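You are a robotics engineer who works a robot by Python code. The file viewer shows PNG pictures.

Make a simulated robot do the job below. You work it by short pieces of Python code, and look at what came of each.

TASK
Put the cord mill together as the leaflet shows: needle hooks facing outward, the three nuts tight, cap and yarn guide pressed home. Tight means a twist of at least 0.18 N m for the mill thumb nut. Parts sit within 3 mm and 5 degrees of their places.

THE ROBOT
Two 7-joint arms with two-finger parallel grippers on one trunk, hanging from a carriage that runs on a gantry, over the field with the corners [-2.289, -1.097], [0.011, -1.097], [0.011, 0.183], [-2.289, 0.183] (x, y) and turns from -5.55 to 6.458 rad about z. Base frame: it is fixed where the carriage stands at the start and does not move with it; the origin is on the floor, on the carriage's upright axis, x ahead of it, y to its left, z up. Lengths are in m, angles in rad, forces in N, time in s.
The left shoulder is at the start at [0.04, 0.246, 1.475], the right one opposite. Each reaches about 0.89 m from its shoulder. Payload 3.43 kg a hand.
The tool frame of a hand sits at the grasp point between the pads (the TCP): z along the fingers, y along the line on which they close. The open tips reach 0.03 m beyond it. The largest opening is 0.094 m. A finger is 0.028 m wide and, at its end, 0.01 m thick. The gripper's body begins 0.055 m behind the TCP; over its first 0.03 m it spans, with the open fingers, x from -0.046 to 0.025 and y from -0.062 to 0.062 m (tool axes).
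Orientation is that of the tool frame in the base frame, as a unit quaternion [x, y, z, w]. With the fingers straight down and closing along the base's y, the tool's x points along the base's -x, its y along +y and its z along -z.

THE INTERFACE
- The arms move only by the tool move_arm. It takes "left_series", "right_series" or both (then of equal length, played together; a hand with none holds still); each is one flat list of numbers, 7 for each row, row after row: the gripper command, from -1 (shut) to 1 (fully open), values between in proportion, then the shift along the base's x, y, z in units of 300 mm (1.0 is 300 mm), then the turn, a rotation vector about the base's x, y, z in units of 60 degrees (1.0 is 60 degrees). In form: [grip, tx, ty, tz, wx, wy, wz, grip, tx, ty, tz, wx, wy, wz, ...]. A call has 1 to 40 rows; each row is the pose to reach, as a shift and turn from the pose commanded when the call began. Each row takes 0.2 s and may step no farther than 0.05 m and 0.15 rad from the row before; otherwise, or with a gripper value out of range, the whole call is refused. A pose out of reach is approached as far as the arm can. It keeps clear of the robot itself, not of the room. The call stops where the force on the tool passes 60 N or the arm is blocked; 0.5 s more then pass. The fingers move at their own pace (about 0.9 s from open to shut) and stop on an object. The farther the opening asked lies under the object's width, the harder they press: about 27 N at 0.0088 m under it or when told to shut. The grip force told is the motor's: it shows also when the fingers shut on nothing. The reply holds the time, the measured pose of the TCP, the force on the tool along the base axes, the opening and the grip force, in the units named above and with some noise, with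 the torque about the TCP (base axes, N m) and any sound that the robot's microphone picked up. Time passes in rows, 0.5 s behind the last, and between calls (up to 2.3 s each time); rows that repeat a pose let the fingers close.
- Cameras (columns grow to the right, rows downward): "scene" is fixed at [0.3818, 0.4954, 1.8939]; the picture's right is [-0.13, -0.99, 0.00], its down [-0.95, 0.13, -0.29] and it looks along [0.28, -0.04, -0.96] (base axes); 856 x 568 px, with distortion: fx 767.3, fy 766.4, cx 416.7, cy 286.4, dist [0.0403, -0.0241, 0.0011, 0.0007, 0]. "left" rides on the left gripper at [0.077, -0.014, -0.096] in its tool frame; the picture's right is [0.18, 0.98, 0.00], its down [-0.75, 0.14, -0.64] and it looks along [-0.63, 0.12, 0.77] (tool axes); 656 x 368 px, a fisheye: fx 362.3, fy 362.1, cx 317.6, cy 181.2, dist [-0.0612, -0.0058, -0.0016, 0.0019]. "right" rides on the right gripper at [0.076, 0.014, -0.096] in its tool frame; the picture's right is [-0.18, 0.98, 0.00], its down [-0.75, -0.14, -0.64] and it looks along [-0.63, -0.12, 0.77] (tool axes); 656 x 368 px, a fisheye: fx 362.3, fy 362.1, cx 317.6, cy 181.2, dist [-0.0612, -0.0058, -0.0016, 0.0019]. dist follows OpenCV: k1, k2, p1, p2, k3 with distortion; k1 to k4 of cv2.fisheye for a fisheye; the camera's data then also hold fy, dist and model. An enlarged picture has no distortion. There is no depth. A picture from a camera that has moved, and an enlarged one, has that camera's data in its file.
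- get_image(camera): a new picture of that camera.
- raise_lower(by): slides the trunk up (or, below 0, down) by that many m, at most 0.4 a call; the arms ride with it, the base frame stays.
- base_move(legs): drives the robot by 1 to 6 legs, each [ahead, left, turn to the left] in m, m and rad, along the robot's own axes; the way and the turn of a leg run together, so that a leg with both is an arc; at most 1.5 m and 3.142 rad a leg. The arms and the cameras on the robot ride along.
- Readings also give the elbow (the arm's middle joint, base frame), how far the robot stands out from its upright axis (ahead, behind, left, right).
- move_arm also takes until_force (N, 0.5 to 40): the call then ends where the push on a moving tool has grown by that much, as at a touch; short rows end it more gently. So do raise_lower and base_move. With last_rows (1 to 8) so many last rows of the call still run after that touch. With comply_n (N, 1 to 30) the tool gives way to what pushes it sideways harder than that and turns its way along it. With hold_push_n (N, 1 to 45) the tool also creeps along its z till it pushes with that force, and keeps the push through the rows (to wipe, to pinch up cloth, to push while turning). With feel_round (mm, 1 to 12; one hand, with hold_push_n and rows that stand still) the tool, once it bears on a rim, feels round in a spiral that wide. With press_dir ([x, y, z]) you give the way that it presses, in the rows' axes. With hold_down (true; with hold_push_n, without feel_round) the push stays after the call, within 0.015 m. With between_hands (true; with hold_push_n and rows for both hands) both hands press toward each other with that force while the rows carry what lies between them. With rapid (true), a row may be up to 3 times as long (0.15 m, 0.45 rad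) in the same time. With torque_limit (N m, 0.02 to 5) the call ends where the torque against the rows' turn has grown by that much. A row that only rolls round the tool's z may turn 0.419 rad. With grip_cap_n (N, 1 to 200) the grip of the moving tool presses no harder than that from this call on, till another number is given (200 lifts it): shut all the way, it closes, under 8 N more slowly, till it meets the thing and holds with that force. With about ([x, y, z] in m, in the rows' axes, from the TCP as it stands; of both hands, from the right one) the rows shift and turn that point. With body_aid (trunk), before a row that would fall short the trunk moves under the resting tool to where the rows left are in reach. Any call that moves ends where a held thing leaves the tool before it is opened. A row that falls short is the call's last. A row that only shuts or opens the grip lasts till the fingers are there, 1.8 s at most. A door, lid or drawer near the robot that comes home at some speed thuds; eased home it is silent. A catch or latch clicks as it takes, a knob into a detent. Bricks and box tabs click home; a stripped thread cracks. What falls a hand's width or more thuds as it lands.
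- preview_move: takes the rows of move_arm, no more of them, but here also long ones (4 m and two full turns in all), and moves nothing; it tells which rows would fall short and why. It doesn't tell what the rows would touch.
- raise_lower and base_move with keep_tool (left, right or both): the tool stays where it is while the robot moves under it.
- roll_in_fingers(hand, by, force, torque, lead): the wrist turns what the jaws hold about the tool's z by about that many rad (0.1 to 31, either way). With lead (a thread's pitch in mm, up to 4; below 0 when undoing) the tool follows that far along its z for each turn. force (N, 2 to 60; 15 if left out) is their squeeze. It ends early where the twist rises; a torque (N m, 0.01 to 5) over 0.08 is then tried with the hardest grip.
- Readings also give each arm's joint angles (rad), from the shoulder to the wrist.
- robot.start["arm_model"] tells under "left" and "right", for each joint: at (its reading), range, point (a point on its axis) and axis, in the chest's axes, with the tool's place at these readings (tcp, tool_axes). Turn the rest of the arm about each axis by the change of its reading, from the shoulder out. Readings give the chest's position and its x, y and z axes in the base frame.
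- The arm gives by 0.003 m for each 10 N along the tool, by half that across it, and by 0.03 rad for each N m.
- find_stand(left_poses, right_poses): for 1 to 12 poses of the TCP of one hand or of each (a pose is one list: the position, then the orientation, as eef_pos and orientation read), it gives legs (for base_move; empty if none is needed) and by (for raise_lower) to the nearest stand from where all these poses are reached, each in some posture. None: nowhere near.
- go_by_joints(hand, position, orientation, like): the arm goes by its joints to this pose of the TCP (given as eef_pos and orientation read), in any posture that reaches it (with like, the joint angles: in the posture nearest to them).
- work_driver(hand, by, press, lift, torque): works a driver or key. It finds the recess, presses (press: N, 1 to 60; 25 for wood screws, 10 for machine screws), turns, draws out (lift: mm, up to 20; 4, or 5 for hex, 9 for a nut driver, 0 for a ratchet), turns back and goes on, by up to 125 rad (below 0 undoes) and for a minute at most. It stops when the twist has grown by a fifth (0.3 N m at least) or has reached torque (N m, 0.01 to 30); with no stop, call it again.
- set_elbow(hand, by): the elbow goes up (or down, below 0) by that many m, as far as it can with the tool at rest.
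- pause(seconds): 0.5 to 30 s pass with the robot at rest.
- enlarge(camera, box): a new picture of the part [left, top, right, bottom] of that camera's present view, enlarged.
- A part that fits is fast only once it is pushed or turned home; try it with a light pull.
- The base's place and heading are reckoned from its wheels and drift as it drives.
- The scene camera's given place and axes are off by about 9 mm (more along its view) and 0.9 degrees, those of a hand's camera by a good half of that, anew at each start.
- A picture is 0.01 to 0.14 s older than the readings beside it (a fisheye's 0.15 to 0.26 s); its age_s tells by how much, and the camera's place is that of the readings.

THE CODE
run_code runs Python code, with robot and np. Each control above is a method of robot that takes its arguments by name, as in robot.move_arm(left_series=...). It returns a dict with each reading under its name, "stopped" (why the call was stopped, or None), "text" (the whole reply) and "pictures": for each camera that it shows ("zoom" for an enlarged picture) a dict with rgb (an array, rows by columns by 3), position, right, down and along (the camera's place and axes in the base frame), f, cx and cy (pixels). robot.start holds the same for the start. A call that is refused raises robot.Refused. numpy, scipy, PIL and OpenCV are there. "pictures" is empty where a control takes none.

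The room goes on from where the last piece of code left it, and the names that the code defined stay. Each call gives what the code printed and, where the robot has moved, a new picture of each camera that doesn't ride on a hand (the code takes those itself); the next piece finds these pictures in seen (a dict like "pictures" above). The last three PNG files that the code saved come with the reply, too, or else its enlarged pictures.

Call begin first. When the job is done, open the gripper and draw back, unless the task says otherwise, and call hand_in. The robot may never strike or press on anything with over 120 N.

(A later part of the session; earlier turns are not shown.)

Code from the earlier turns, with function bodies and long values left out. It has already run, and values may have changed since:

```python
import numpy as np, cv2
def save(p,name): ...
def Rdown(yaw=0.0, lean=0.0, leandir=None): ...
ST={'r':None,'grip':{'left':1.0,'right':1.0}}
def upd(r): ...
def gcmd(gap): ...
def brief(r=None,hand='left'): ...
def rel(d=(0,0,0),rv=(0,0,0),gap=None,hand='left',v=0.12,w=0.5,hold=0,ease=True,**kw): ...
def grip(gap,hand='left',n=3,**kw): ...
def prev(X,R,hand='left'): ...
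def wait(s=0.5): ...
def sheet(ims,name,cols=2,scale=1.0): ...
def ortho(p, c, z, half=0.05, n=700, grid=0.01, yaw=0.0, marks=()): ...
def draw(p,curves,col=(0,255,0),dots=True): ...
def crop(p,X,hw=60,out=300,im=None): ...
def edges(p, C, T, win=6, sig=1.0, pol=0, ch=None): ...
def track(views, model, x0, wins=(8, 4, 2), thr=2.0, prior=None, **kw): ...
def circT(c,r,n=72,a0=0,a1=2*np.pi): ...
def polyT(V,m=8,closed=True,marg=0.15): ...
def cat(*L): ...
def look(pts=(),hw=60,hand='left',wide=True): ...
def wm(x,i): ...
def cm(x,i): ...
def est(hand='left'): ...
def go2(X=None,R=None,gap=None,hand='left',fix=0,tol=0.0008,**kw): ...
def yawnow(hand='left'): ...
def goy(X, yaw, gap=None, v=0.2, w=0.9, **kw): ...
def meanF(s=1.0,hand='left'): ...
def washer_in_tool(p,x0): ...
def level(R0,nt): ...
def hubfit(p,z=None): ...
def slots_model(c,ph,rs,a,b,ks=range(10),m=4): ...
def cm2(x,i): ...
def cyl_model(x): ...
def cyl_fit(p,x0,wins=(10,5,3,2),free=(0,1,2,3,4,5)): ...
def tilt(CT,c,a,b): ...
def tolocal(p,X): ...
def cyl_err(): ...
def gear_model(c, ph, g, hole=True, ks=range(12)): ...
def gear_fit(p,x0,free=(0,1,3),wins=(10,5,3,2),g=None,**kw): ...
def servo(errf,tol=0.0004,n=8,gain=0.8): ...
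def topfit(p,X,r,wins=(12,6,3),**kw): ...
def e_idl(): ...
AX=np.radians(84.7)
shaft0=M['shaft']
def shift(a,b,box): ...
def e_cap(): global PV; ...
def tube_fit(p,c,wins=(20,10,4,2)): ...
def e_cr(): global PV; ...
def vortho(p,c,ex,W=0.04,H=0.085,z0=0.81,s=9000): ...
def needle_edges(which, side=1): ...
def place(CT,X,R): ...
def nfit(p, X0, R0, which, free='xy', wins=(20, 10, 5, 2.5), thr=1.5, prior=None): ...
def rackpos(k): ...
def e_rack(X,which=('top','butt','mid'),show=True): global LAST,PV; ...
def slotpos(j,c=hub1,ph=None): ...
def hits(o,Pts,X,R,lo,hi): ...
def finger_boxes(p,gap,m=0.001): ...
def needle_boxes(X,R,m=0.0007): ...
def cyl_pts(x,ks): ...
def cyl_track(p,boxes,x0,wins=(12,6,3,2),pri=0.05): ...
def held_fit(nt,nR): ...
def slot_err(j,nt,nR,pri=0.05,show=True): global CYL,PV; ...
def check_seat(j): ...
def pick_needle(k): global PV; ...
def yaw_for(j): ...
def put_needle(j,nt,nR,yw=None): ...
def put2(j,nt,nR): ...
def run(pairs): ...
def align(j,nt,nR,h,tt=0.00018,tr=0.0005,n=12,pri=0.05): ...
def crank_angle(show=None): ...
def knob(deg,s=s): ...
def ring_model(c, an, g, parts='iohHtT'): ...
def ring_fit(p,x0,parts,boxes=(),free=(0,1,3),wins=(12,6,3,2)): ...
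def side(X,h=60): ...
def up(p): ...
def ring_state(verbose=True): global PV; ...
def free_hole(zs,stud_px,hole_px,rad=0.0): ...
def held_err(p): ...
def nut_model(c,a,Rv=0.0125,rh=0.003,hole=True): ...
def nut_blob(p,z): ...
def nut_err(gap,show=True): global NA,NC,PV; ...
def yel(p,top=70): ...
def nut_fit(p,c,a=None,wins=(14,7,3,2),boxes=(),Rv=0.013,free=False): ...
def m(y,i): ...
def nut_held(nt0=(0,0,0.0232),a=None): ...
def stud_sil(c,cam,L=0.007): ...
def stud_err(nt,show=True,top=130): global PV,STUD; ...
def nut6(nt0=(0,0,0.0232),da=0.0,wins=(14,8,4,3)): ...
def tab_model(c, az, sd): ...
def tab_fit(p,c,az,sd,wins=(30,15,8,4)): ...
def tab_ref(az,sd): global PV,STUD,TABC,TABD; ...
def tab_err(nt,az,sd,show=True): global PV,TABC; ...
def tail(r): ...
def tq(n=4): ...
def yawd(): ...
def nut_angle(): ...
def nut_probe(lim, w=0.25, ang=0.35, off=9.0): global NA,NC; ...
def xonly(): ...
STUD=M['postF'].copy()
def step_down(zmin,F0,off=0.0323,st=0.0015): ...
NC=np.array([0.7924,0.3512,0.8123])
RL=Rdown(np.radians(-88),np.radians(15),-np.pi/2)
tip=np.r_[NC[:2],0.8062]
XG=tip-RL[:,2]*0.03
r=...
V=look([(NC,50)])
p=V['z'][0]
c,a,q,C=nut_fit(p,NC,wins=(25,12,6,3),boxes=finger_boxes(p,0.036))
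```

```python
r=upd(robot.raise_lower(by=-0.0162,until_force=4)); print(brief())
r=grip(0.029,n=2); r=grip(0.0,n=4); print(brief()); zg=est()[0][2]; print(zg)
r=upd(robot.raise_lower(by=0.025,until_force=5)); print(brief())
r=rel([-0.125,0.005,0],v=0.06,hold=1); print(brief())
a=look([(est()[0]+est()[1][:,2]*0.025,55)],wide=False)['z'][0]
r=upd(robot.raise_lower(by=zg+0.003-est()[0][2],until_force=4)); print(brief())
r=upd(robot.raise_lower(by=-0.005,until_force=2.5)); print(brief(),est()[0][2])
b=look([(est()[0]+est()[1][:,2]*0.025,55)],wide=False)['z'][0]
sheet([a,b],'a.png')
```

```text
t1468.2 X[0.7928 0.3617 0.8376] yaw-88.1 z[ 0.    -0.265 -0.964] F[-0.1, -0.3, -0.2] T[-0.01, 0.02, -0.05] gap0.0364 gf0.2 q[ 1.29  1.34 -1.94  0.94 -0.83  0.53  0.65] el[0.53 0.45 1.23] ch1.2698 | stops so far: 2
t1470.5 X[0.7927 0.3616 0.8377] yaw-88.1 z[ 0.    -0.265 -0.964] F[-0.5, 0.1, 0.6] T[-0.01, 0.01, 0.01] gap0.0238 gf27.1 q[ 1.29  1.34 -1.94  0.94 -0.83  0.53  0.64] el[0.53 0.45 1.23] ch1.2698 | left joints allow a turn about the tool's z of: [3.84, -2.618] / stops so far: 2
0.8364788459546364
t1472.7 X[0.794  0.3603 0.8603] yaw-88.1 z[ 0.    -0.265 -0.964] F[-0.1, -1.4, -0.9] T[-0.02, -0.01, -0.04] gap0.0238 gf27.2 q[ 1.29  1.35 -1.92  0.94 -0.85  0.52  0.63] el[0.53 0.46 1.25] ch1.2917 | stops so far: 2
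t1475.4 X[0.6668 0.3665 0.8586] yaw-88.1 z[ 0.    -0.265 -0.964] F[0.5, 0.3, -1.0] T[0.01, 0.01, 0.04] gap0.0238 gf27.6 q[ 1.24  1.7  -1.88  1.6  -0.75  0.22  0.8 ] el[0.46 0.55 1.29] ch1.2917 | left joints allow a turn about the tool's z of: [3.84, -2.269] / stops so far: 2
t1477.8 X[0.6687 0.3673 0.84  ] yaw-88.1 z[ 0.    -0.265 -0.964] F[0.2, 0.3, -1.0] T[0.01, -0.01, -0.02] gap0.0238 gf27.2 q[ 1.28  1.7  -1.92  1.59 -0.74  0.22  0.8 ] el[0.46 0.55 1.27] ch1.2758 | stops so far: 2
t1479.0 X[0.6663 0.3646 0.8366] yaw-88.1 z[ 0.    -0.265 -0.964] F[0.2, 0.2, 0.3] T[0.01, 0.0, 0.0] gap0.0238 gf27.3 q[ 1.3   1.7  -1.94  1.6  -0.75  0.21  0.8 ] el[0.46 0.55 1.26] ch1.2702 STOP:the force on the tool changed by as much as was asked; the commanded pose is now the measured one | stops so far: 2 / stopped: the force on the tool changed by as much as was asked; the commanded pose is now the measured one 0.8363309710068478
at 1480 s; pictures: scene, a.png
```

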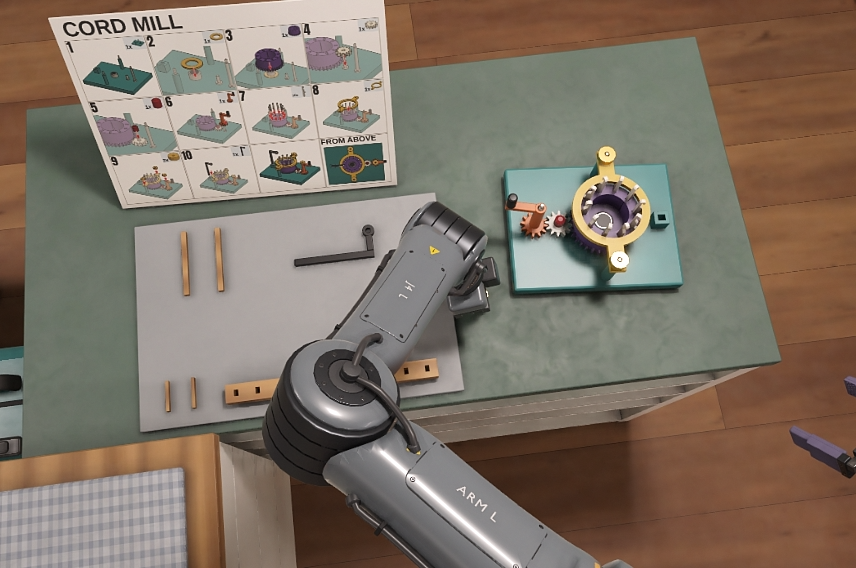

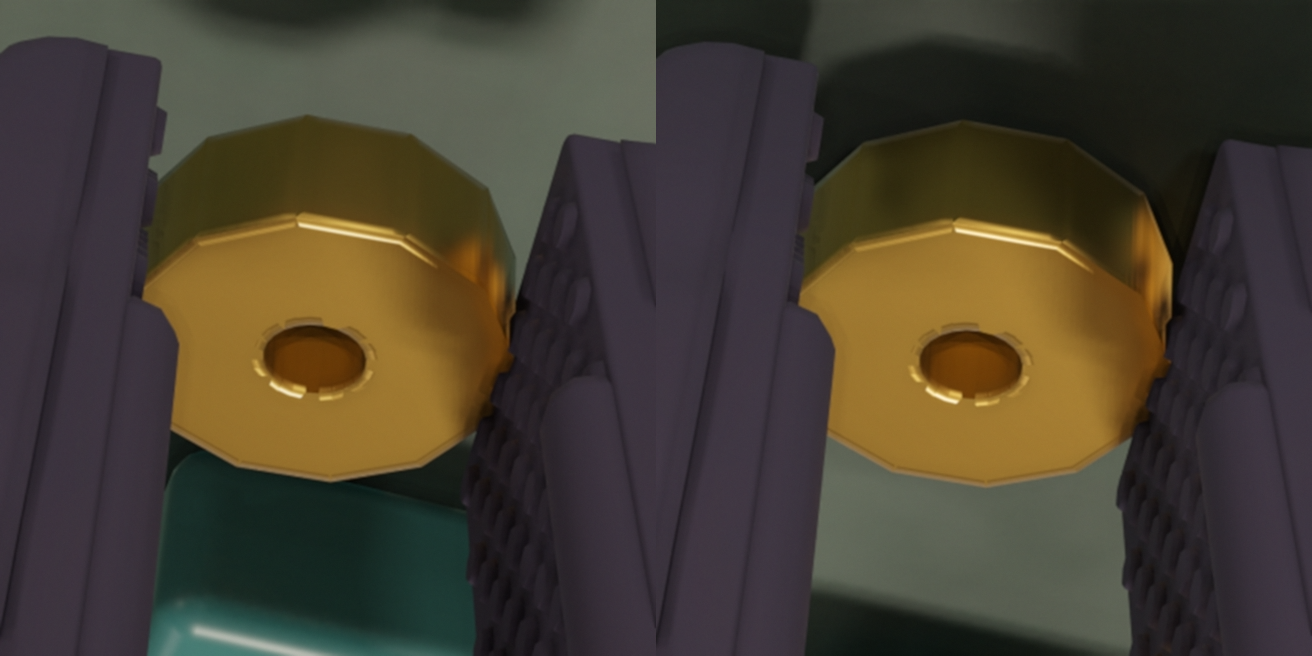

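```python
X,R=est(); NC=np.r_[(X+R[:,2]*0.03)[:2],0.8123]
r=grip(0.036,n=4); r=upd(robot.raise_lower(by=0.04))
r=go2([NC[0],NC[1],0.885],Rdown(np.radians(-58)),v=0.06,fix=1); print(brief())
V=look([(NC,50)],wide=False); p=V['z'][0]; NC,NA,q,C=nut_fit(p,NC,wins=(25,12,6,3)); print(NC,np.degrees(NA),q); a=draw(p,[C])
yw=NA+np.pi/12-np.pi/2
while yw<-1.15: yw+=np.pi/6
while yw>-0.6: yw-=np.pi/6
print(np.degrees(yw))
if q[1]>0.7:
    r=go2([NC[0],NC[1],0.855],Rdown(yw),v=0.06,fix=1); e=nut_err(0.036)
    if np.linalg.norm(e)<0.003:
        r=upd(robot.raise_lower(by=0.8342-est()[0][2],until_force=4)); print(brief())
        ok=servo(xonly,tol=0.00045,gain=0.6); print(ok,est()[0])
sheet([a,PV],'a.png')
```

```text
t1484.2 X[0.6666 0.3585 0.8827] yaw-57.9 z[ 0.003 -0.004 -1.   ] F[-0.1, -0.5, -0.3] T[-0.02, -0.03, -0.01] gap0.0359 gf0.0 q[ 1.29  1.6  -1.83  1.62 -1.03 -0.01  1.42] el[0.49 0.52 1.29] ch1.3092 | left joints allow a turn about the tool's z of: [4.363, -1.571] / stops so far: 2
[0.6667 0.356  0.8123] 16.74986794488636 (48, 1.0, 0.3145816769950909)
-58.250132055113646
  nut [0.6673 0.3562 0.8123] 16.8 (48, 0.6875, 0.45089725638216716) err tool [ 0.25  1.01 -0.01] tilt [-0.008 -0.004] z 0.8548
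t1489.1 X[0.6657 0.3558 0.834 ] yaw-58.4 z[-0.008 -0.002 -1.   ] F[-0.4, -0.7, -0.2] T[0.03, 0.03, -0.02] gap0.0359 gf0.0 q[ 1.28  1.54 -1.91  1.56 -0.94  0.    1.42] el[0.49 0.51 1.27] ch1.2914 | stops so far: 2
  nut [0.666  0.3563 0.8123] 16.7 (41, 0.5853658536585366, 0.4224810989952308) err tool [ 0.83  0.54 -0.  ] tilt [-0.008 -0.004] z 0.8332
  nut [0.666  0.3563 0.8123] 16.6 (40, 0.6, 0.5457119518035078) err tool [ 0.87  0.6  -0.  ] tilt [-0.008 -0.004] z 0.8332
  nut [0.6669 0.356  0.8123] 16.8 (48, 0.625, 0.5740463120479191) err tool [-0.65  0.83 -0.01] tilt [-0.009 -0.003] z 0.8345
  nut [0.6669 0.356  0.8123] 16.9 (48, 0.6041666666666666, 0.6286881417868542) err tool [-0.65  0.85 -0.01] tilt [-0.009 -0.003] z 0.8345
  nut [0.6669 0.356  0.8123] 16.8 (48, 0.5833333333333334, 0.6964625108988713) err tool [-0.64  0.85 -0.01] tilt [-0.008 -0.003] z 0.8345
  nut [0.6666 0.3567 0.8123] 16.7 (44, 0.6363636363636364, 0.7723201681855936) err tool [ 1.29  0.7  -0.  ] tilt [-0.009 -0.002] z 0.8339
  nut [0.6656 0.3558 0.8123] 16.6 (48, 0.625, 0.7493521870020401) err tool [ 0.04  1.45 -0.01] tilt [-0.007 -0.003] z 0.8345
  nut [0.6663 0.3561 0.8123] 16.7 (42, 0.7619047619047619, 0.4681343873143961) err tool [-0.22  0.14 -0.  ] tilt [-0.008 -0.003] z 0.8345
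True [0.6663 0.3563 0.8345]
at 1497 s; pictures: scene, a.png
```

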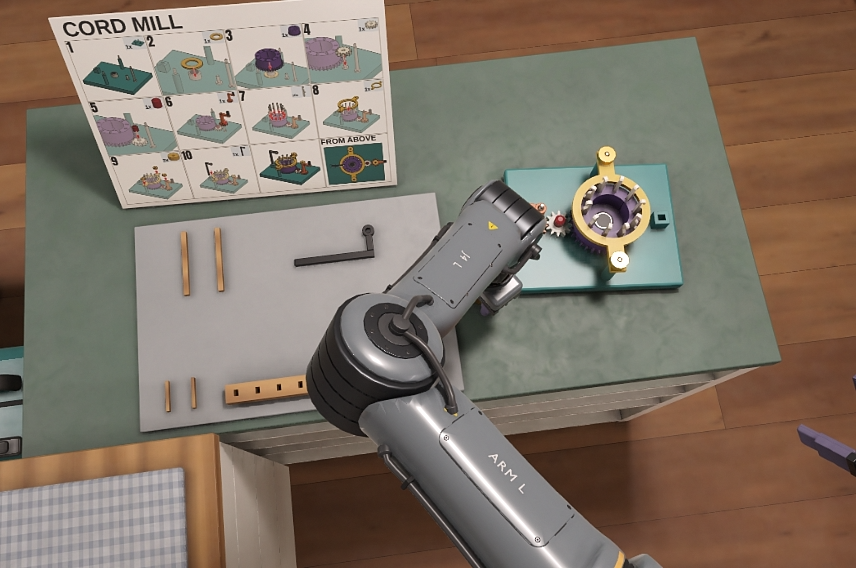

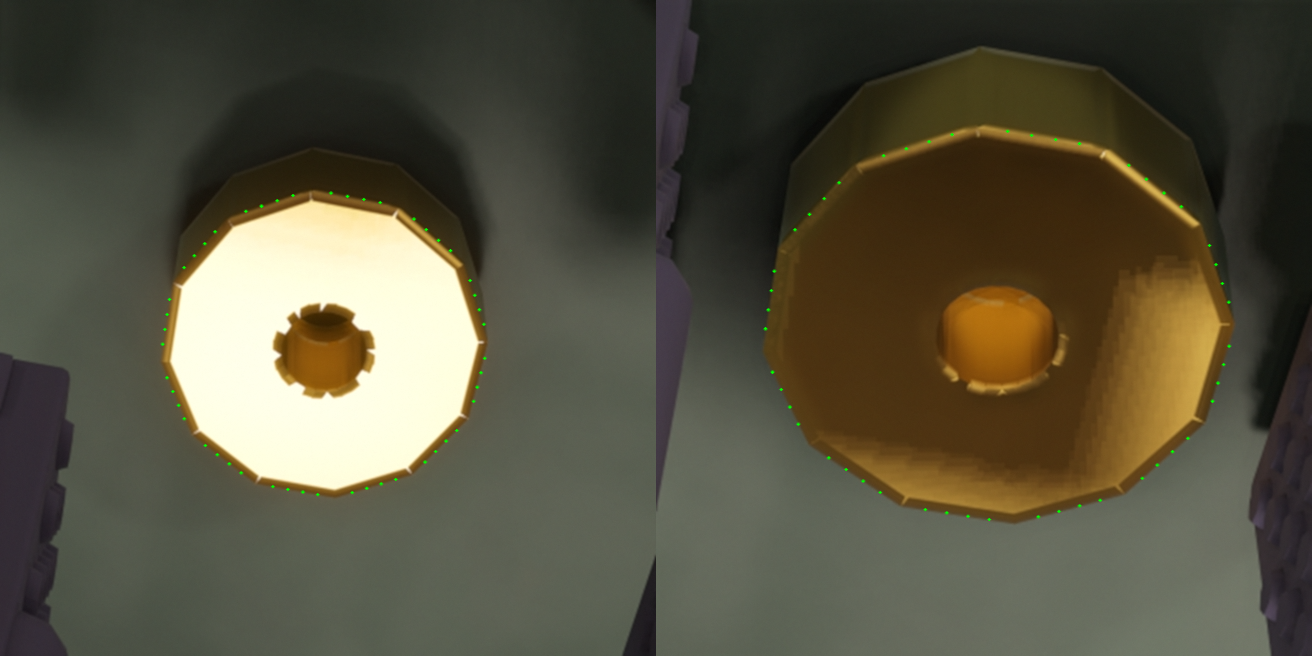

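```python
r=grip(0.029,n=2); r=grip(0.0,n=4); print(brief()); zg=est()[0][2]; print(zg)
r=upd(robot.raise_lower(by=0.03))
nt2,rv,q,im=nut6((0,0,zg-0.8123)); print(nt2,np.degrees(rv),q)
r=rel([0,0,1.01-est()[0][2]],v=0.12)
STUD=shaft0.copy()
r=goy([STUD[0],STUD[1],1.01],-0.3); r=go2([STUD[0],STUD[1],0.981],Rdown(-0.3),v=0.05,fix=2); print(brief())
V=look([(STUD+[0,0,-0.003],25),(STUD+[0,0,-0.06],50)],wide=False); p=V['z'][0]; cam=np.array(p['position'])
print(topfit(p,STUD,0.002,wins=(20,10,5,3)))
x,q=track([yel(p,130)],lambda y,i:stud_sil([y[0],y[1],STUD[2]],cam,0.005),STUD[:2],wins=(30,15,8,4),thr=3); print(x,q)
sheet([im,draw(p,[stud_sil(np.r_[x,STUD[2]],cam,0.005)[0],circT(np.r_[x,STUD[2]],0.002,24)[0]]),V['z'][1]],'a.png',cols=3)
```

```text
t1499.3 X[0.6654 0.3567 0.8348] yaw-58.4 z[-0.008 -0.002 -1.   ] F[-0.6, -0.1, -0.6] T[-0.07, 0.0, 0.02] gap0.025 gf26.8 q[ 1.27  1.54 -1.9   1.56 -0.94  0.    1.42] el[0.5  0.51 1.27] ch1.2914 | left joints allow a turn about the tool's z of: [4.363, -1.571] / stops so far: 2
0.8344425241192537
[ 0.0002 -0.0003  0.0219] [-0.5053  0.147  -0.2345] (45, 0.9215686274509803, 0.24928402617497886)
t1506.8 X[0.7581 0.2624 0.9823] yaw-16.7 z[-0.004  0.001 -1.   ] F[-0.1, 0.2, 0.0] T[-0.03, 0.01, 0.01] gap0.025 gf26.8 q[ 1.43  1.29 -1.64  1.23 -1.37  0.03  2.07] el[0.54 0.44 1.31] ch1.3259 | left joints allow a turn about the tool's z of: [5.061, -0.873] / stops so far: 2
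(array([0.7595, 0.2619, 0.9095]), (36, 0.9444444444444444, 0.22875260186798899))
[0.7601 0.2618] (21, 0.5238095238095238, 0.7820328611723409)
at 1507 s; pictures: scene, a.png
```

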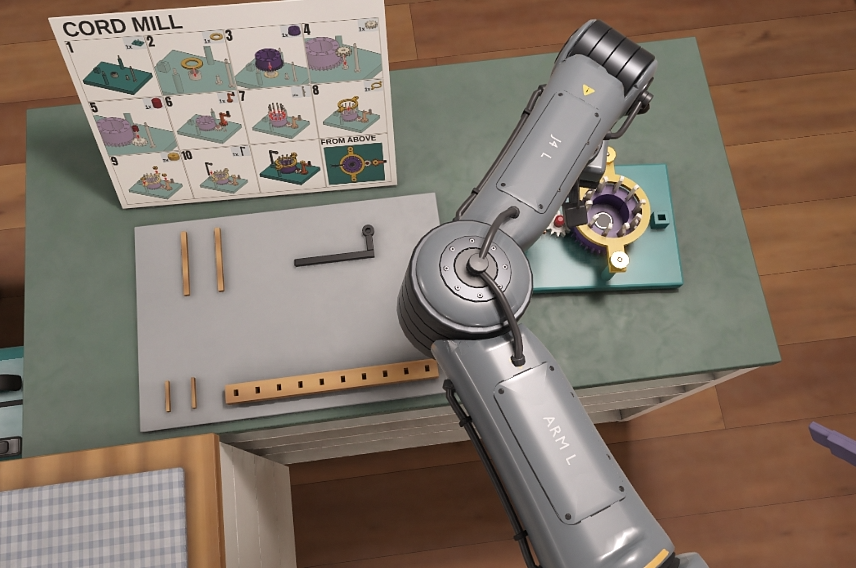

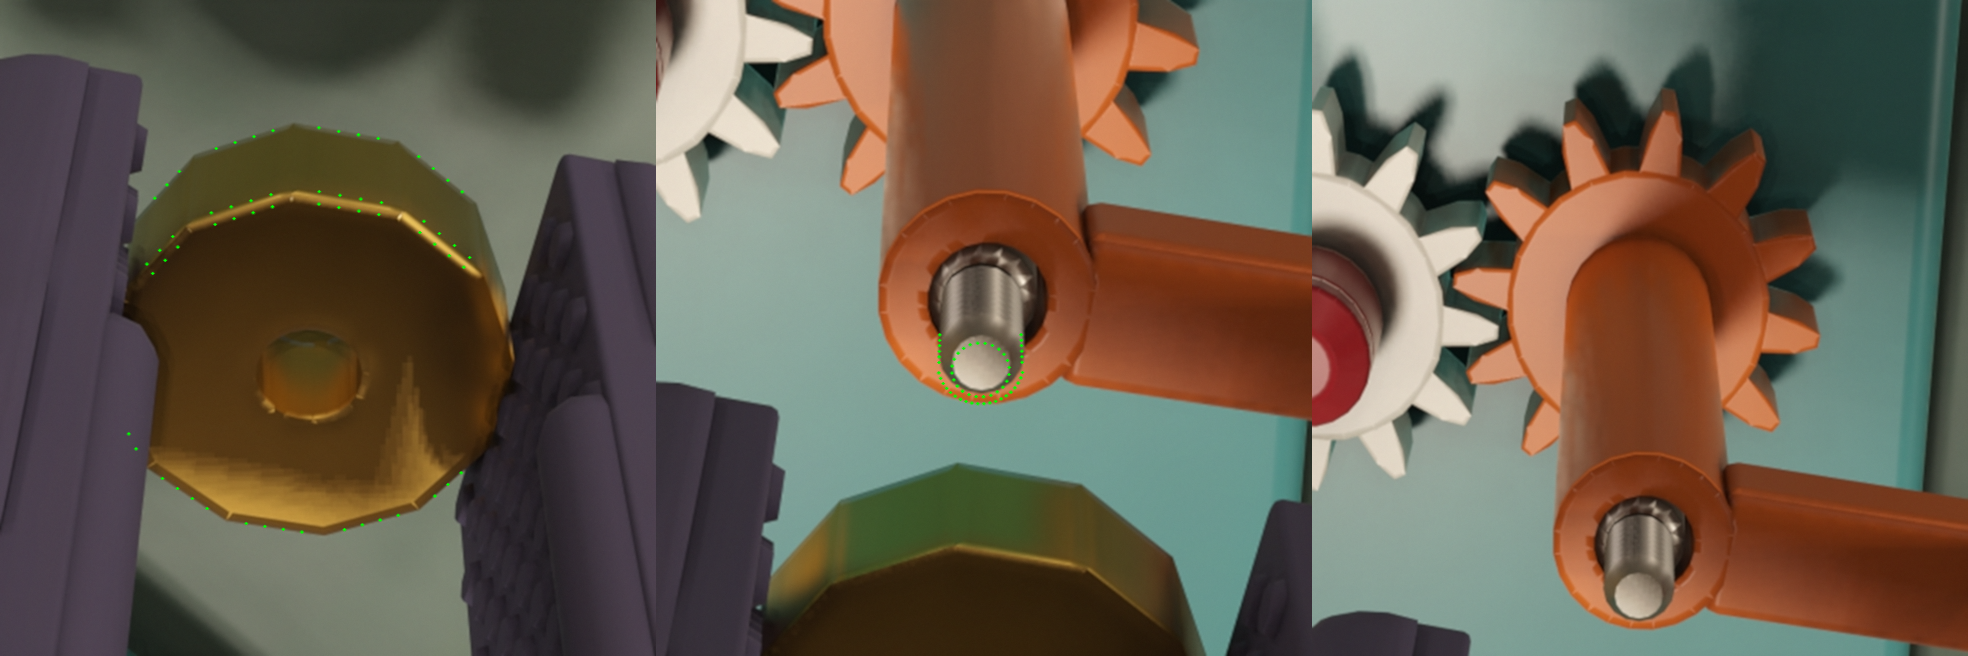

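```python
STUD=topfit(p,STUD,0.002,wins=(20,10,5,3))[0]; ZG=0.838
GC=STUD+[-0.016,0,0]
def gear_img(p): return cv2.GaussianBlur(ortho(p,GC,ZG,half=0.014,n=280,grid=0).astype(np.float32)@np.array([1,0,-1],np.float32),(0,0),2)
G0=gear_img(V['z'][1])
def gear_err(nt,show=True):
    global PV
    V=look([(STUD+[0,0,-0.06],60)],wide=False); p=V['z'][0]; G=gear_img(p)
    T=G0[60:250,40:240]; m=cv2.matchTemplate(G,T,cv2.TM_CCOEFF_NORMED); _,mx,_,loc=cv2.minMaxLoc(m)
    du,dv=loc[0]-40,loc[1]-60; c=STUD+np.array([-dv,-du,0])*0.0001
    PV=np.clip(np.repeat(np.hstack([G0,G])[...,None],3,2)+80,0,255).astype(np.uint8)
    b=p['X']+p['R']@(nt+[0,0,0.01]); e=c-b; h=-e[2]; e[2]=0
    if show: print('  stud',c,round(mx,2),'err',(e*1000).round(2),'above %.4f'%h,'tilt',p['R'][:2,2].round(3))
    return e
nt=np.array([0.0,-0.0003,0.0244])
e=gear_err(nt)
r=upd(robot.raise_lower(by=-0.033,until_force=4))
ok=servo(lambda: gear_err(nt),tol=0.0005,n=12,gain=0.5); print(ok); save(PV,'b.png')
F0=meanF(1.5)[0]; print(F0)
if ok:
    h=est()[0][2]-0.0344-STUD[2]
    r=upd(robot.raise_lower(by=-(h-0.001))); step_down(0.898,F0,off=0.0344)
e=gear_err(nt); nt2,rv,q,im=nut6((0,0,0.022)); print(nt2,np.degrees(rv)); sheet([im,up(side(STUD,22))],'a.png')
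```

```text
stud [0.7596 0.2619 0.9095] 1.0 err [0.87 0.28 0.  ] above 0.0381 tilt [-0.005  0.002]
  stud [0.7586 0.2621 0.9095] 0.99 err [ 0.81 -0.12  0.  ] above 0.0051 tilt [-0.005  0.001]
  stud [0.7586 0.2621 0.9095] 0.99 err [ 0.8  -0.12  0.  ] above 0.0051 tilt [-0.005  0.001]
  stud [0.7584 0.2622 0.9095] 0.99 err [-0.12  0.1   0.  ] above 0.0051 tilt [-0.005  0.001]
True
[ 0.9 -1.3 -0.1]
bottom 0.9094 [-0.2  0.9  0. ]
bottom 0.9072 [-1.3  1.5 -0.7]
bottom 0.9068 [-3.5  1.2  1.5]
bottom 0.9061 [-4.4  0.5  0. ]
bottom 0.9037 [-4.   1.7  1.4]
bottom 0.9037 [-4.7  1.9  2.2]
bottom 0.9036 [-5.8  2.5  7.7]
  stud [0.7578 0.2622 0.9095] 0.98 err [ 0.49 -0.    0.  ] above -0.0059 tilt [-0.01   0.001]
[ 0.0004 -0.0004  0.0218] [0.3947 0.6284 0.6321]
at 1527 s; pictures: scene, b.png, a.png
```

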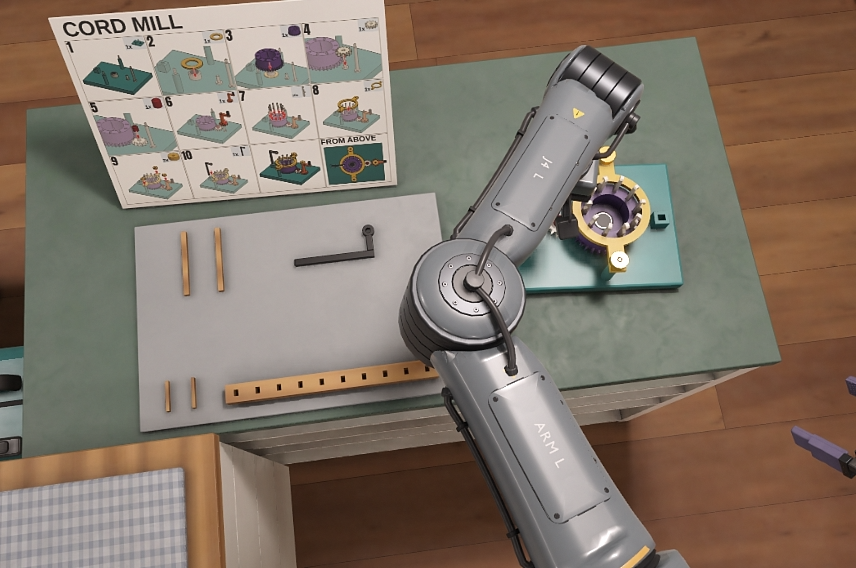

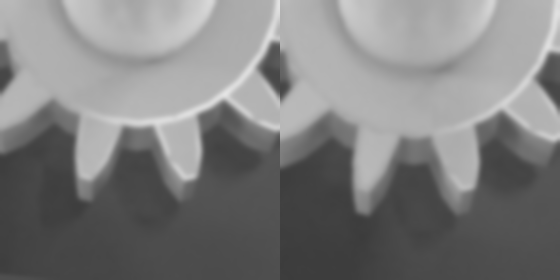

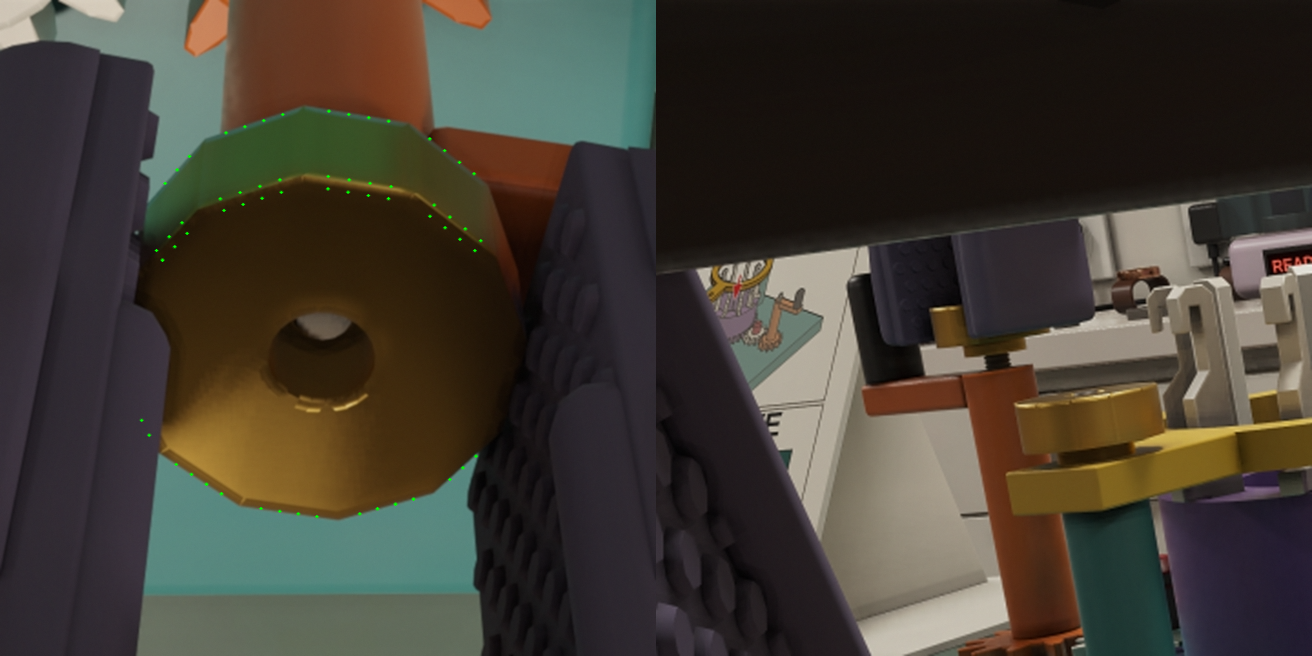

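```python
r=rel([-0.0008,0.0003,0.0008],hold=2); print(meanF(1.0)[0]-F0, est()[0])
r=upd(robot.roll_in_fingers(hand='left',by=12.5,force=15,torque=0.25,lead=1.0)); print(tail(r))
ST['grip']['left']=gcmd(r['left_finger_gap'])
X,R=est(); print(X,brief())
V=look([(STUD,75)]); sheet([V['z'][0],up(side(STUD,22))],'a.png')
```

```text
[-3.2  2.7  4.5] [0.7577 0.2625 0.938 ]
clock: 1567.2 | left_eef_pos: [0.7586, 0.2623, 0.936] | left_force: [-0.5, -0.5, -0.1] | left_mean force: [0.21, 0.21, -0.79] | left_wrist_torque: [0.02, -0.01, 0.01] | left_finger_gap: 0.0391 | left_gripper_force: 0.0 | left_joint angles: [1.189, 1.271, -1.292, 1.194, -1.463, -0.08, -1.051] | chest position: [0.0111, 0.1804, 1.2815] | stops so far: 2 | fingers rolled: 12.497 | strokes: 5
[0.7583 0.2619 0.9362] t1567.2 X[0.7586 0.2623 0.936 ] yaw167.0 z[-0.004  0.017 -1.   ] F[-0.5, -0.5, -0.1] T[0.02, -0.01, 0.01] gap0.0391 gf0.0 q[ 1.19  1.27 -1.29  1.19 -1.46 -0.08 -1.05] el[0.54 0.43 1.24] ch1.2815 | stops so far: 2 / fingers rolled: 12.497 / strokes: 5
at 1568 s; pictures: scene, a.png
```

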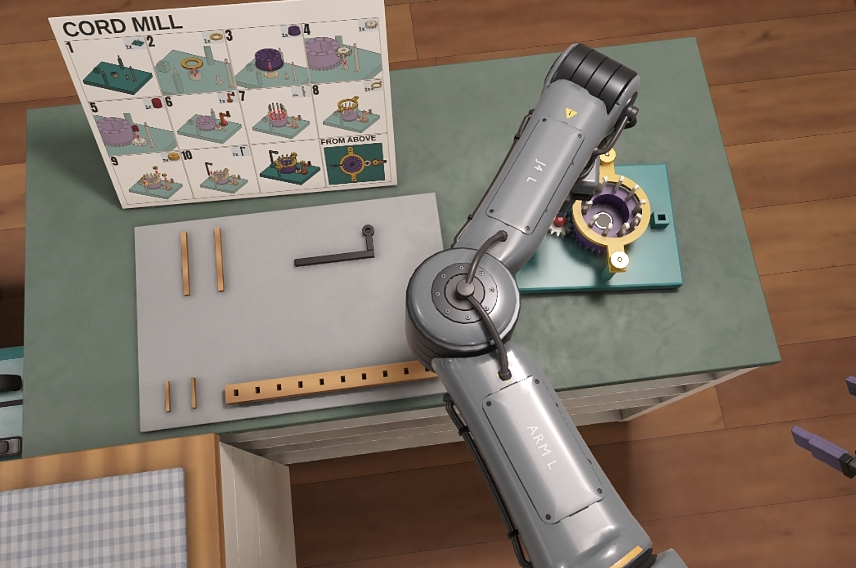

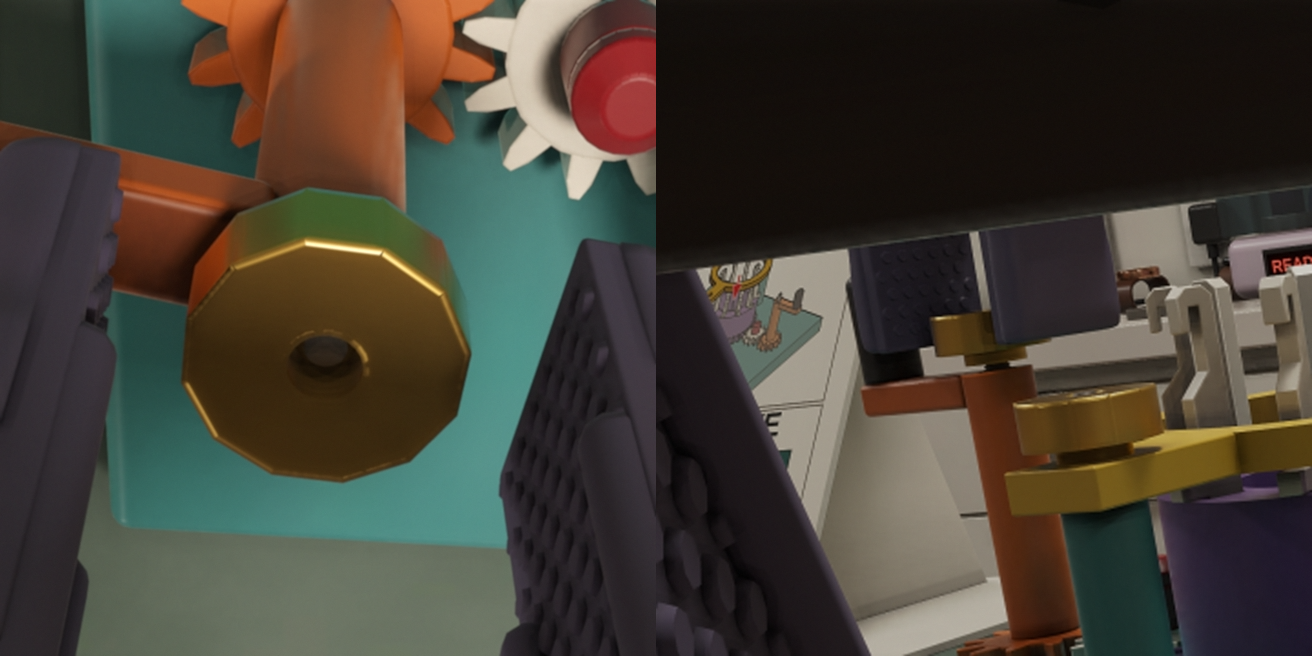

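```python
r=upd(robot.raise_lower(by=0.04,until_force=4)); r=rel([0,0,0.995-est()[0][2]])
u=np.array([np.cos(AX),np.sin(AX),0]); KN=np.r_[(shaft0+u*0.042)[:2],0.925]
r=goy([KN[0],KN[1],0.995],AX-np.pi,gap=0.04); r=go2([KN[0],KN[1],0.99],Rdown(AX-np.pi),fix=1); print(brief())
V=look([(KN+[0,-0.015,-0.02],75)]); p=V['z'][0]
sheet([p,ortho(p,shaft0+u*0.025,0.900,half=0.04,n=656,grid=0.005,yaw=AX)],'a.png')
```

```text
t1575.8 X[0.7633 0.3043 0.9897] yaw-95.0 z[-0.001 -0.001 -1.   ] F[0.3, 0.3, 0.0] T[0.0, 0.02, 0.02] gap0.0403 gf0.1 q[ 1.24  1.37 -1.37  1.22 -1.44 -0.02  0.6 ] el[0.53 0.46 1.3 ] ch1.3227 | left joints allow a turn about the tool's z of: [3.665, -2.269] / stops so far: 2
at 1576 s; pictures: scene, a.png
```

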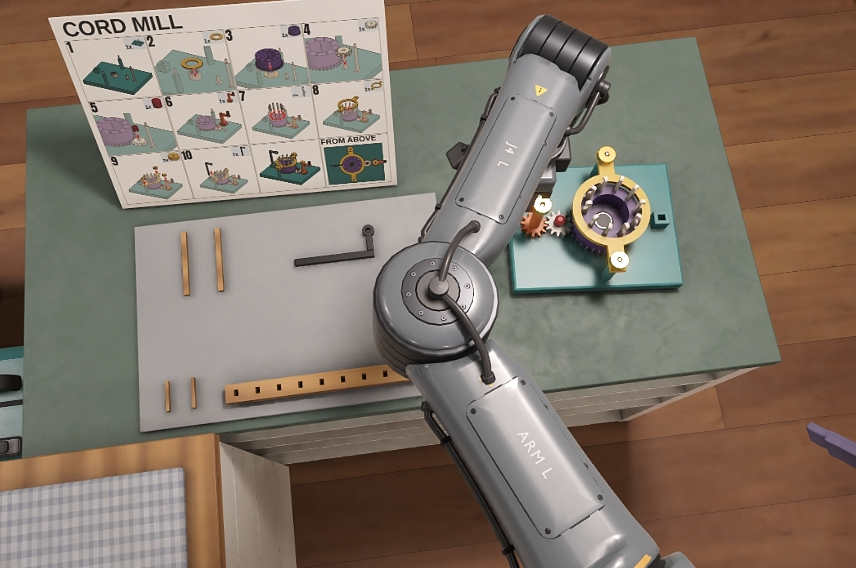

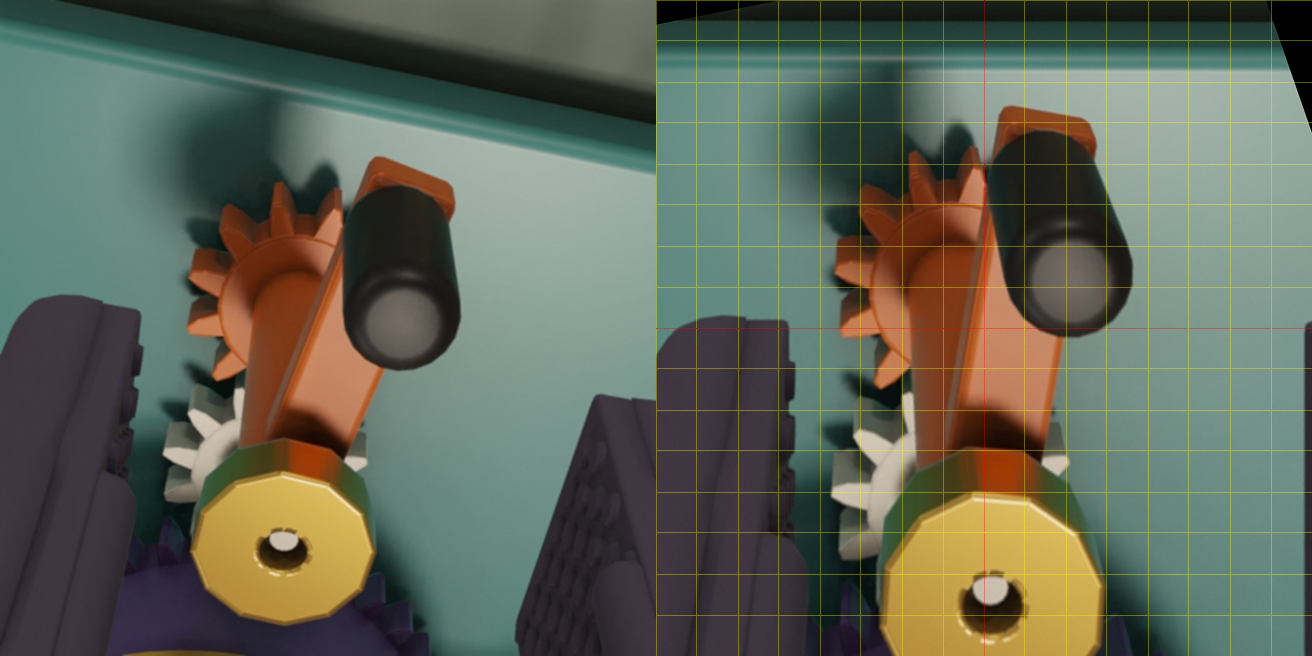

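```python
r=upd(robot.raise_lower(by=-0.047,until_force=3)); print(brief()); X=est()[0]; v=np.array([-np.sin(AX),np.cos(AX),0]); print('off axis',(X-shaft0)@v)
if not r['stopped']:
    for g in (0.030,0.025,0.020,0.016,0.012):
        r=grip(g,n=2,grip_cap_n=6); print(g,r['left_finger_gap'],r['left_gripper_force'],r['left_force'])
    r=wait(1.0)
    r=grip(0.024,n=3,grip_cap_n=200)
    r=upd(robot.raise_lower(by=0.047,until_force=3)); print(brief())
V=look([(KN+[0,-0.015,-0.02],75)]); p=V['z'][0]
sheet([p,ortho(p,shaft0+u*0.025,0.900,half=0.04,n=656,grid=0.005,yaw=AX)],'a.png')
```

```text
t1579.7 X[0.763  0.3047 0.9429] yaw-95.1 z[-0.001 -0.001 -1.   ] F[1.1, -0.4, -0.4] T[-0.02, 0.02, -0.01] gap0.0403 gf0.1 q[ 1.26  1.37 -1.39  1.22 -1.43 -0.02  0.6 ] el[0.53 0.46 1.25] ch1.2757 | stops so far: 2
off axis 7.026893939667895e-05
0.03 0.0313 0.1 [-0.2, 0.2, 0.0]
0.025 0.0252 0.0 [0.7, 0.8, -0.3]
0.02 0.0252 0.1 [-0.4, -0.2, 0.0]
0.016 0.016 0.1 [-1.4, -0.5, 0.9]
0.012 0.013 12.0 [0.5, 0.0, 0.8]
t1591.0 X[0.7622 0.3031 0.989 ] yaw-95.1 z[-0.001 -0.001 -1.   ] F[0.4, 0.1, 0.4] T[-0.03, -0.03, 0.01] gap0.0243 gf0.0 q[ 1.29  1.37 -1.42  1.23 -1.44 -0.01  0.6 ] el[0.52 0.46 1.3 ] ch1.3186 | stops so far: 2
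at 1592 s; pictures: scene, a.png
```

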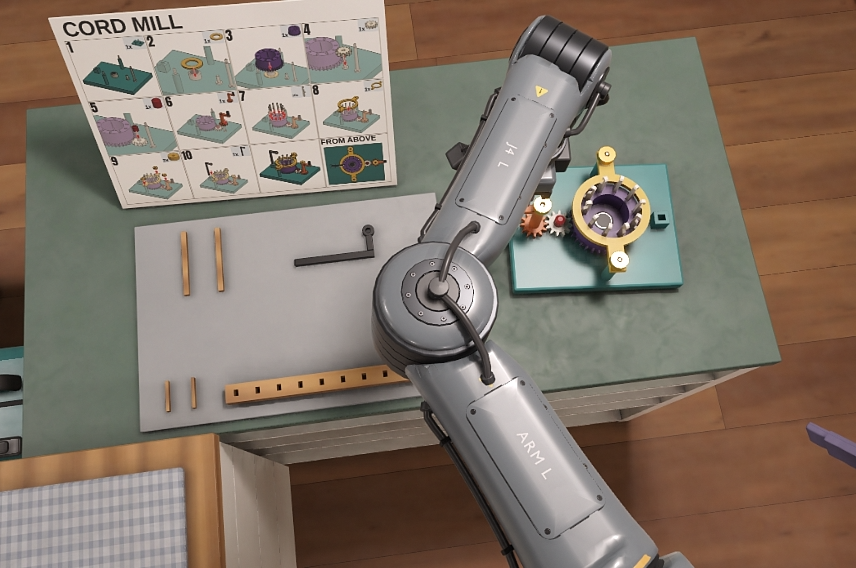

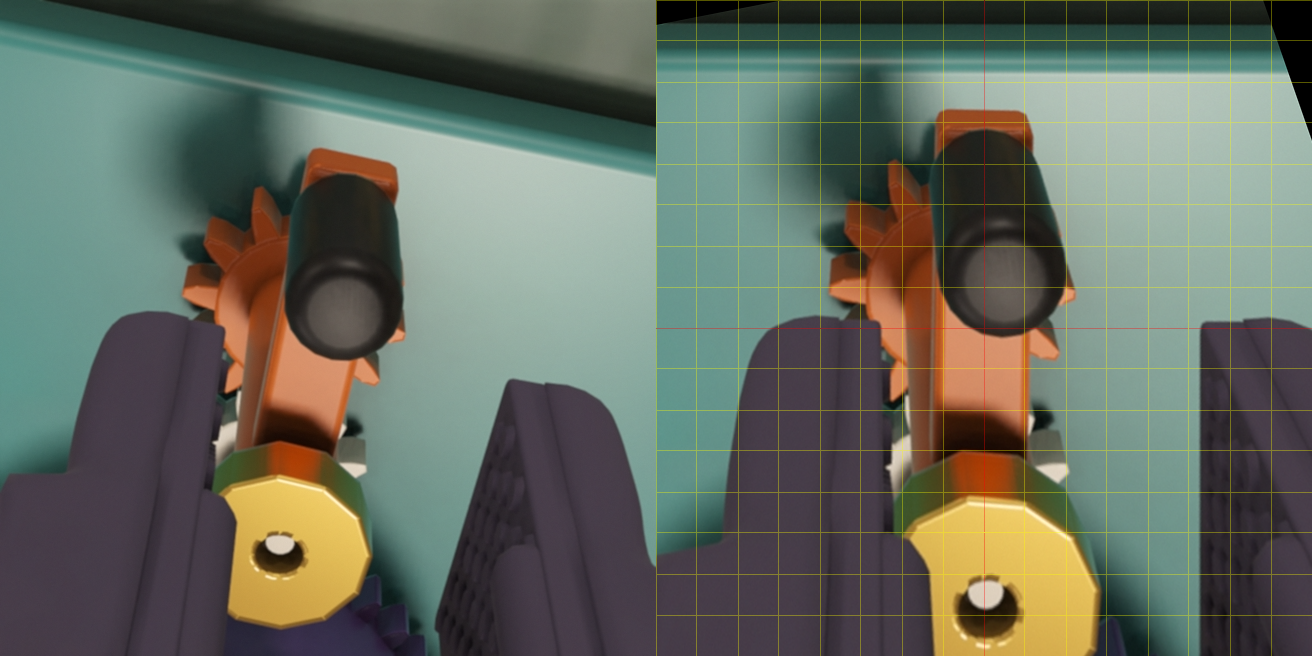

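```python
r=go2([0.7583,0.2621,0.99],Rdown(AX-np.pi+0.3),gap=0.034,fix=2)
r=upd(robot.raise_lower(by=-0.035,until_force=3)); print(brief())
NC=np.r_[0.7583,0.2621,0.9138]
V=look([(NC,50)],wide=False); p=V['z'][0]; NC,NA,q,C=nut_fit(p,NC,wins=(25,12,6,3)); print(NC,np.degrees(NA),q,nut_fit(p,NC,NA,free=True)[0])
e=nut_err(0.034)
if np.linalg.norm(e)<0.0025:
    r=upd(robot.raise_lower(by=0.9358-est()[0][2],until_force=3)); print(brief())
    ok=servo(lambda: nut_err(0.034),tol=0.0006,gain=0.5); print(ok,est()[0])
save(PV,'a.png')
```

```text
t1596.2 X[0.7584 0.2609 0.9552] yaw-78.1 z[ 0.002 -0.001 -1.   ] F[-0.2, -0.7, 0.3] T[0.0, -0.01, 0.0] gap0.0344 gf0.1 q[ 1.26  1.3  -1.37  1.23 -1.46 -0.05  0.97] el[0.54 0.44 1.26] ch1.2868 | stops so far: 2
[0.7581 0.2621 0.9138] 34.13893423467159 (40, 0.675, 0.5617081317381258) [0.758  0.2622 0.9138]
  nut [0.7581 0.2621 0.9138] 35.2 (44, 0.6818181818181818, 0.6369953433046786) err tool [ 0.98 -0.09 -0.  ] tilt [0.002 0.   ] z 0.9547
t1599.0 X[0.7594 0.2625 0.9354] yaw-78.1 z[ 0.002 -0.001 -1.   ] F[0.5, -0.5, 0.5] T[0.0, -0.03, 0.01] gap0.0344 gf0.1 q[ 1.27  1.3  -1.37  1.23 -1.46 -0.05  0.97] el[0.54 0.44 1.24] ch1.2687 | stops so far: 2
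  nut [0.7588 0.2623 0.9138] 35.1 (43, 0.6744186046511628, 0.7320361559527039) err tool [ 0.43 -0.74 -0.  ] tilt [0.001 0.   ] z 0.9363
  nut [0.7589 0.2623 0.9138] 35.5 (45, 0.6222222222222222, 0.7940095880872237) err tool [ 0.46 -0.73 -0.  ] tilt [0.001 0.   ] z 0.9363
  nut [0.7589 0.2623 0.9138] 35.5 (43, 0.6511627906976745, 0.7249898819544065) err tool [ 0.43 -0.74 -0.  ] tilt [0.001 0.   ] z 0.9363
  nut [0.7579 0.2628 0.9138] 34.9 (40, 0.625, 0.49004108569454885) err tool [-0.26  0.25  0.  ] tilt [0.002 0.002] z 0.9367
True [0.7575 0.263  0.9367]
at 1602 s; pictures: scene, a.png
```

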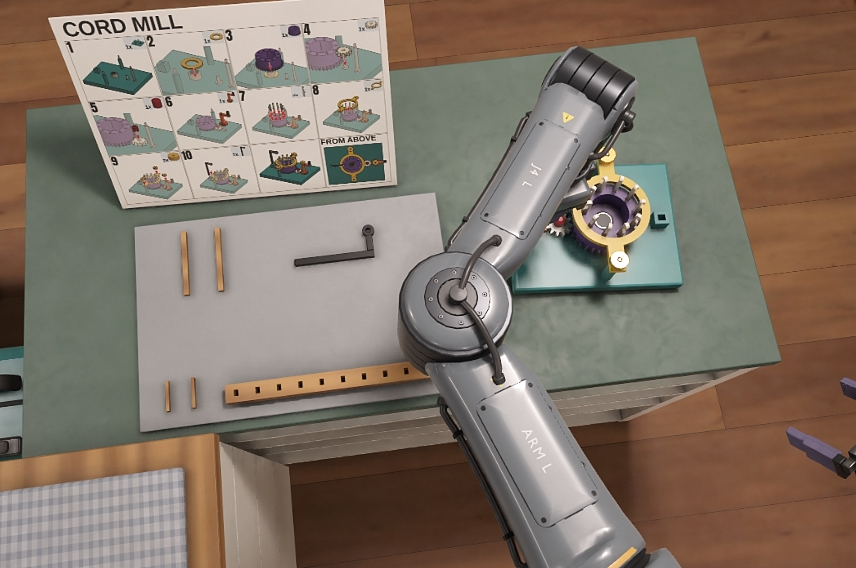

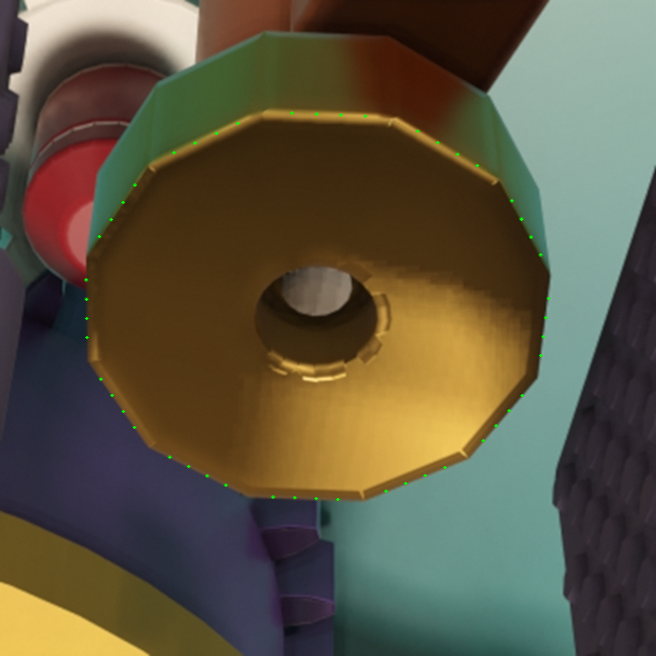

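```python
r=upd(robot.raise_lower(by=-0.0015))
r=upd(robot.roll_in_fingers(hand='left',by=14,force=15,torque=0.25,lead=1.0)); print(tail(r))
ST['grip']['left']=gcmd(r['left_finger_gap'])
X,R=est(); print(X,brief())
V=look([(STUD,75)]); sheet([V['z'][0],up(side(STUD,22))],'a.png')
```

```text
clock: 1629.1 | left_eef_pos: [0.7583, 0.2621, 0.9358] | left_force: [0.5, 0.1, 0.7] | left_mean force: [-0.04, -0.18, 0.05] | left_wrist_torque: [-0.01, -0.01, 0.01] | left_finger_gap: 0.0366 | left_gripper_force: 0.1 | left_joint angles: [1.185, 1.288, -1.258, 1.211, -1.478, -0.077, -1.543] | chest position: [0.0114, 0.179, 1.2687] | stops so far: 2 | fingers rolled: 6.091 | strokes: 4 | stopped: the twist at the wrist rose to the torque asked for
[0.7585 0.2628 0.9351] t1629.1 X[0.7583 0.2621 0.9358] yaw138.8 z[ 0. -0. -1.] F[0.5, 0.1, 0.7] T[-0.01, -0.01, 0.01] gap0.0366 gf0.1 q[ 1.18  1.29 -1.26  1.21 -1.48 -0.08 -1.54] el[0.53 0.44 1.23] ch1.2687 STOP:the twist at the wrist rose to the torque asked for | stops so far: 2 / fingers rolled: 6.091 / strokes: 4 / stopped: the twist at the wrist rose to the torque asked for
at 1630 s; pictures: scene, a.png
```

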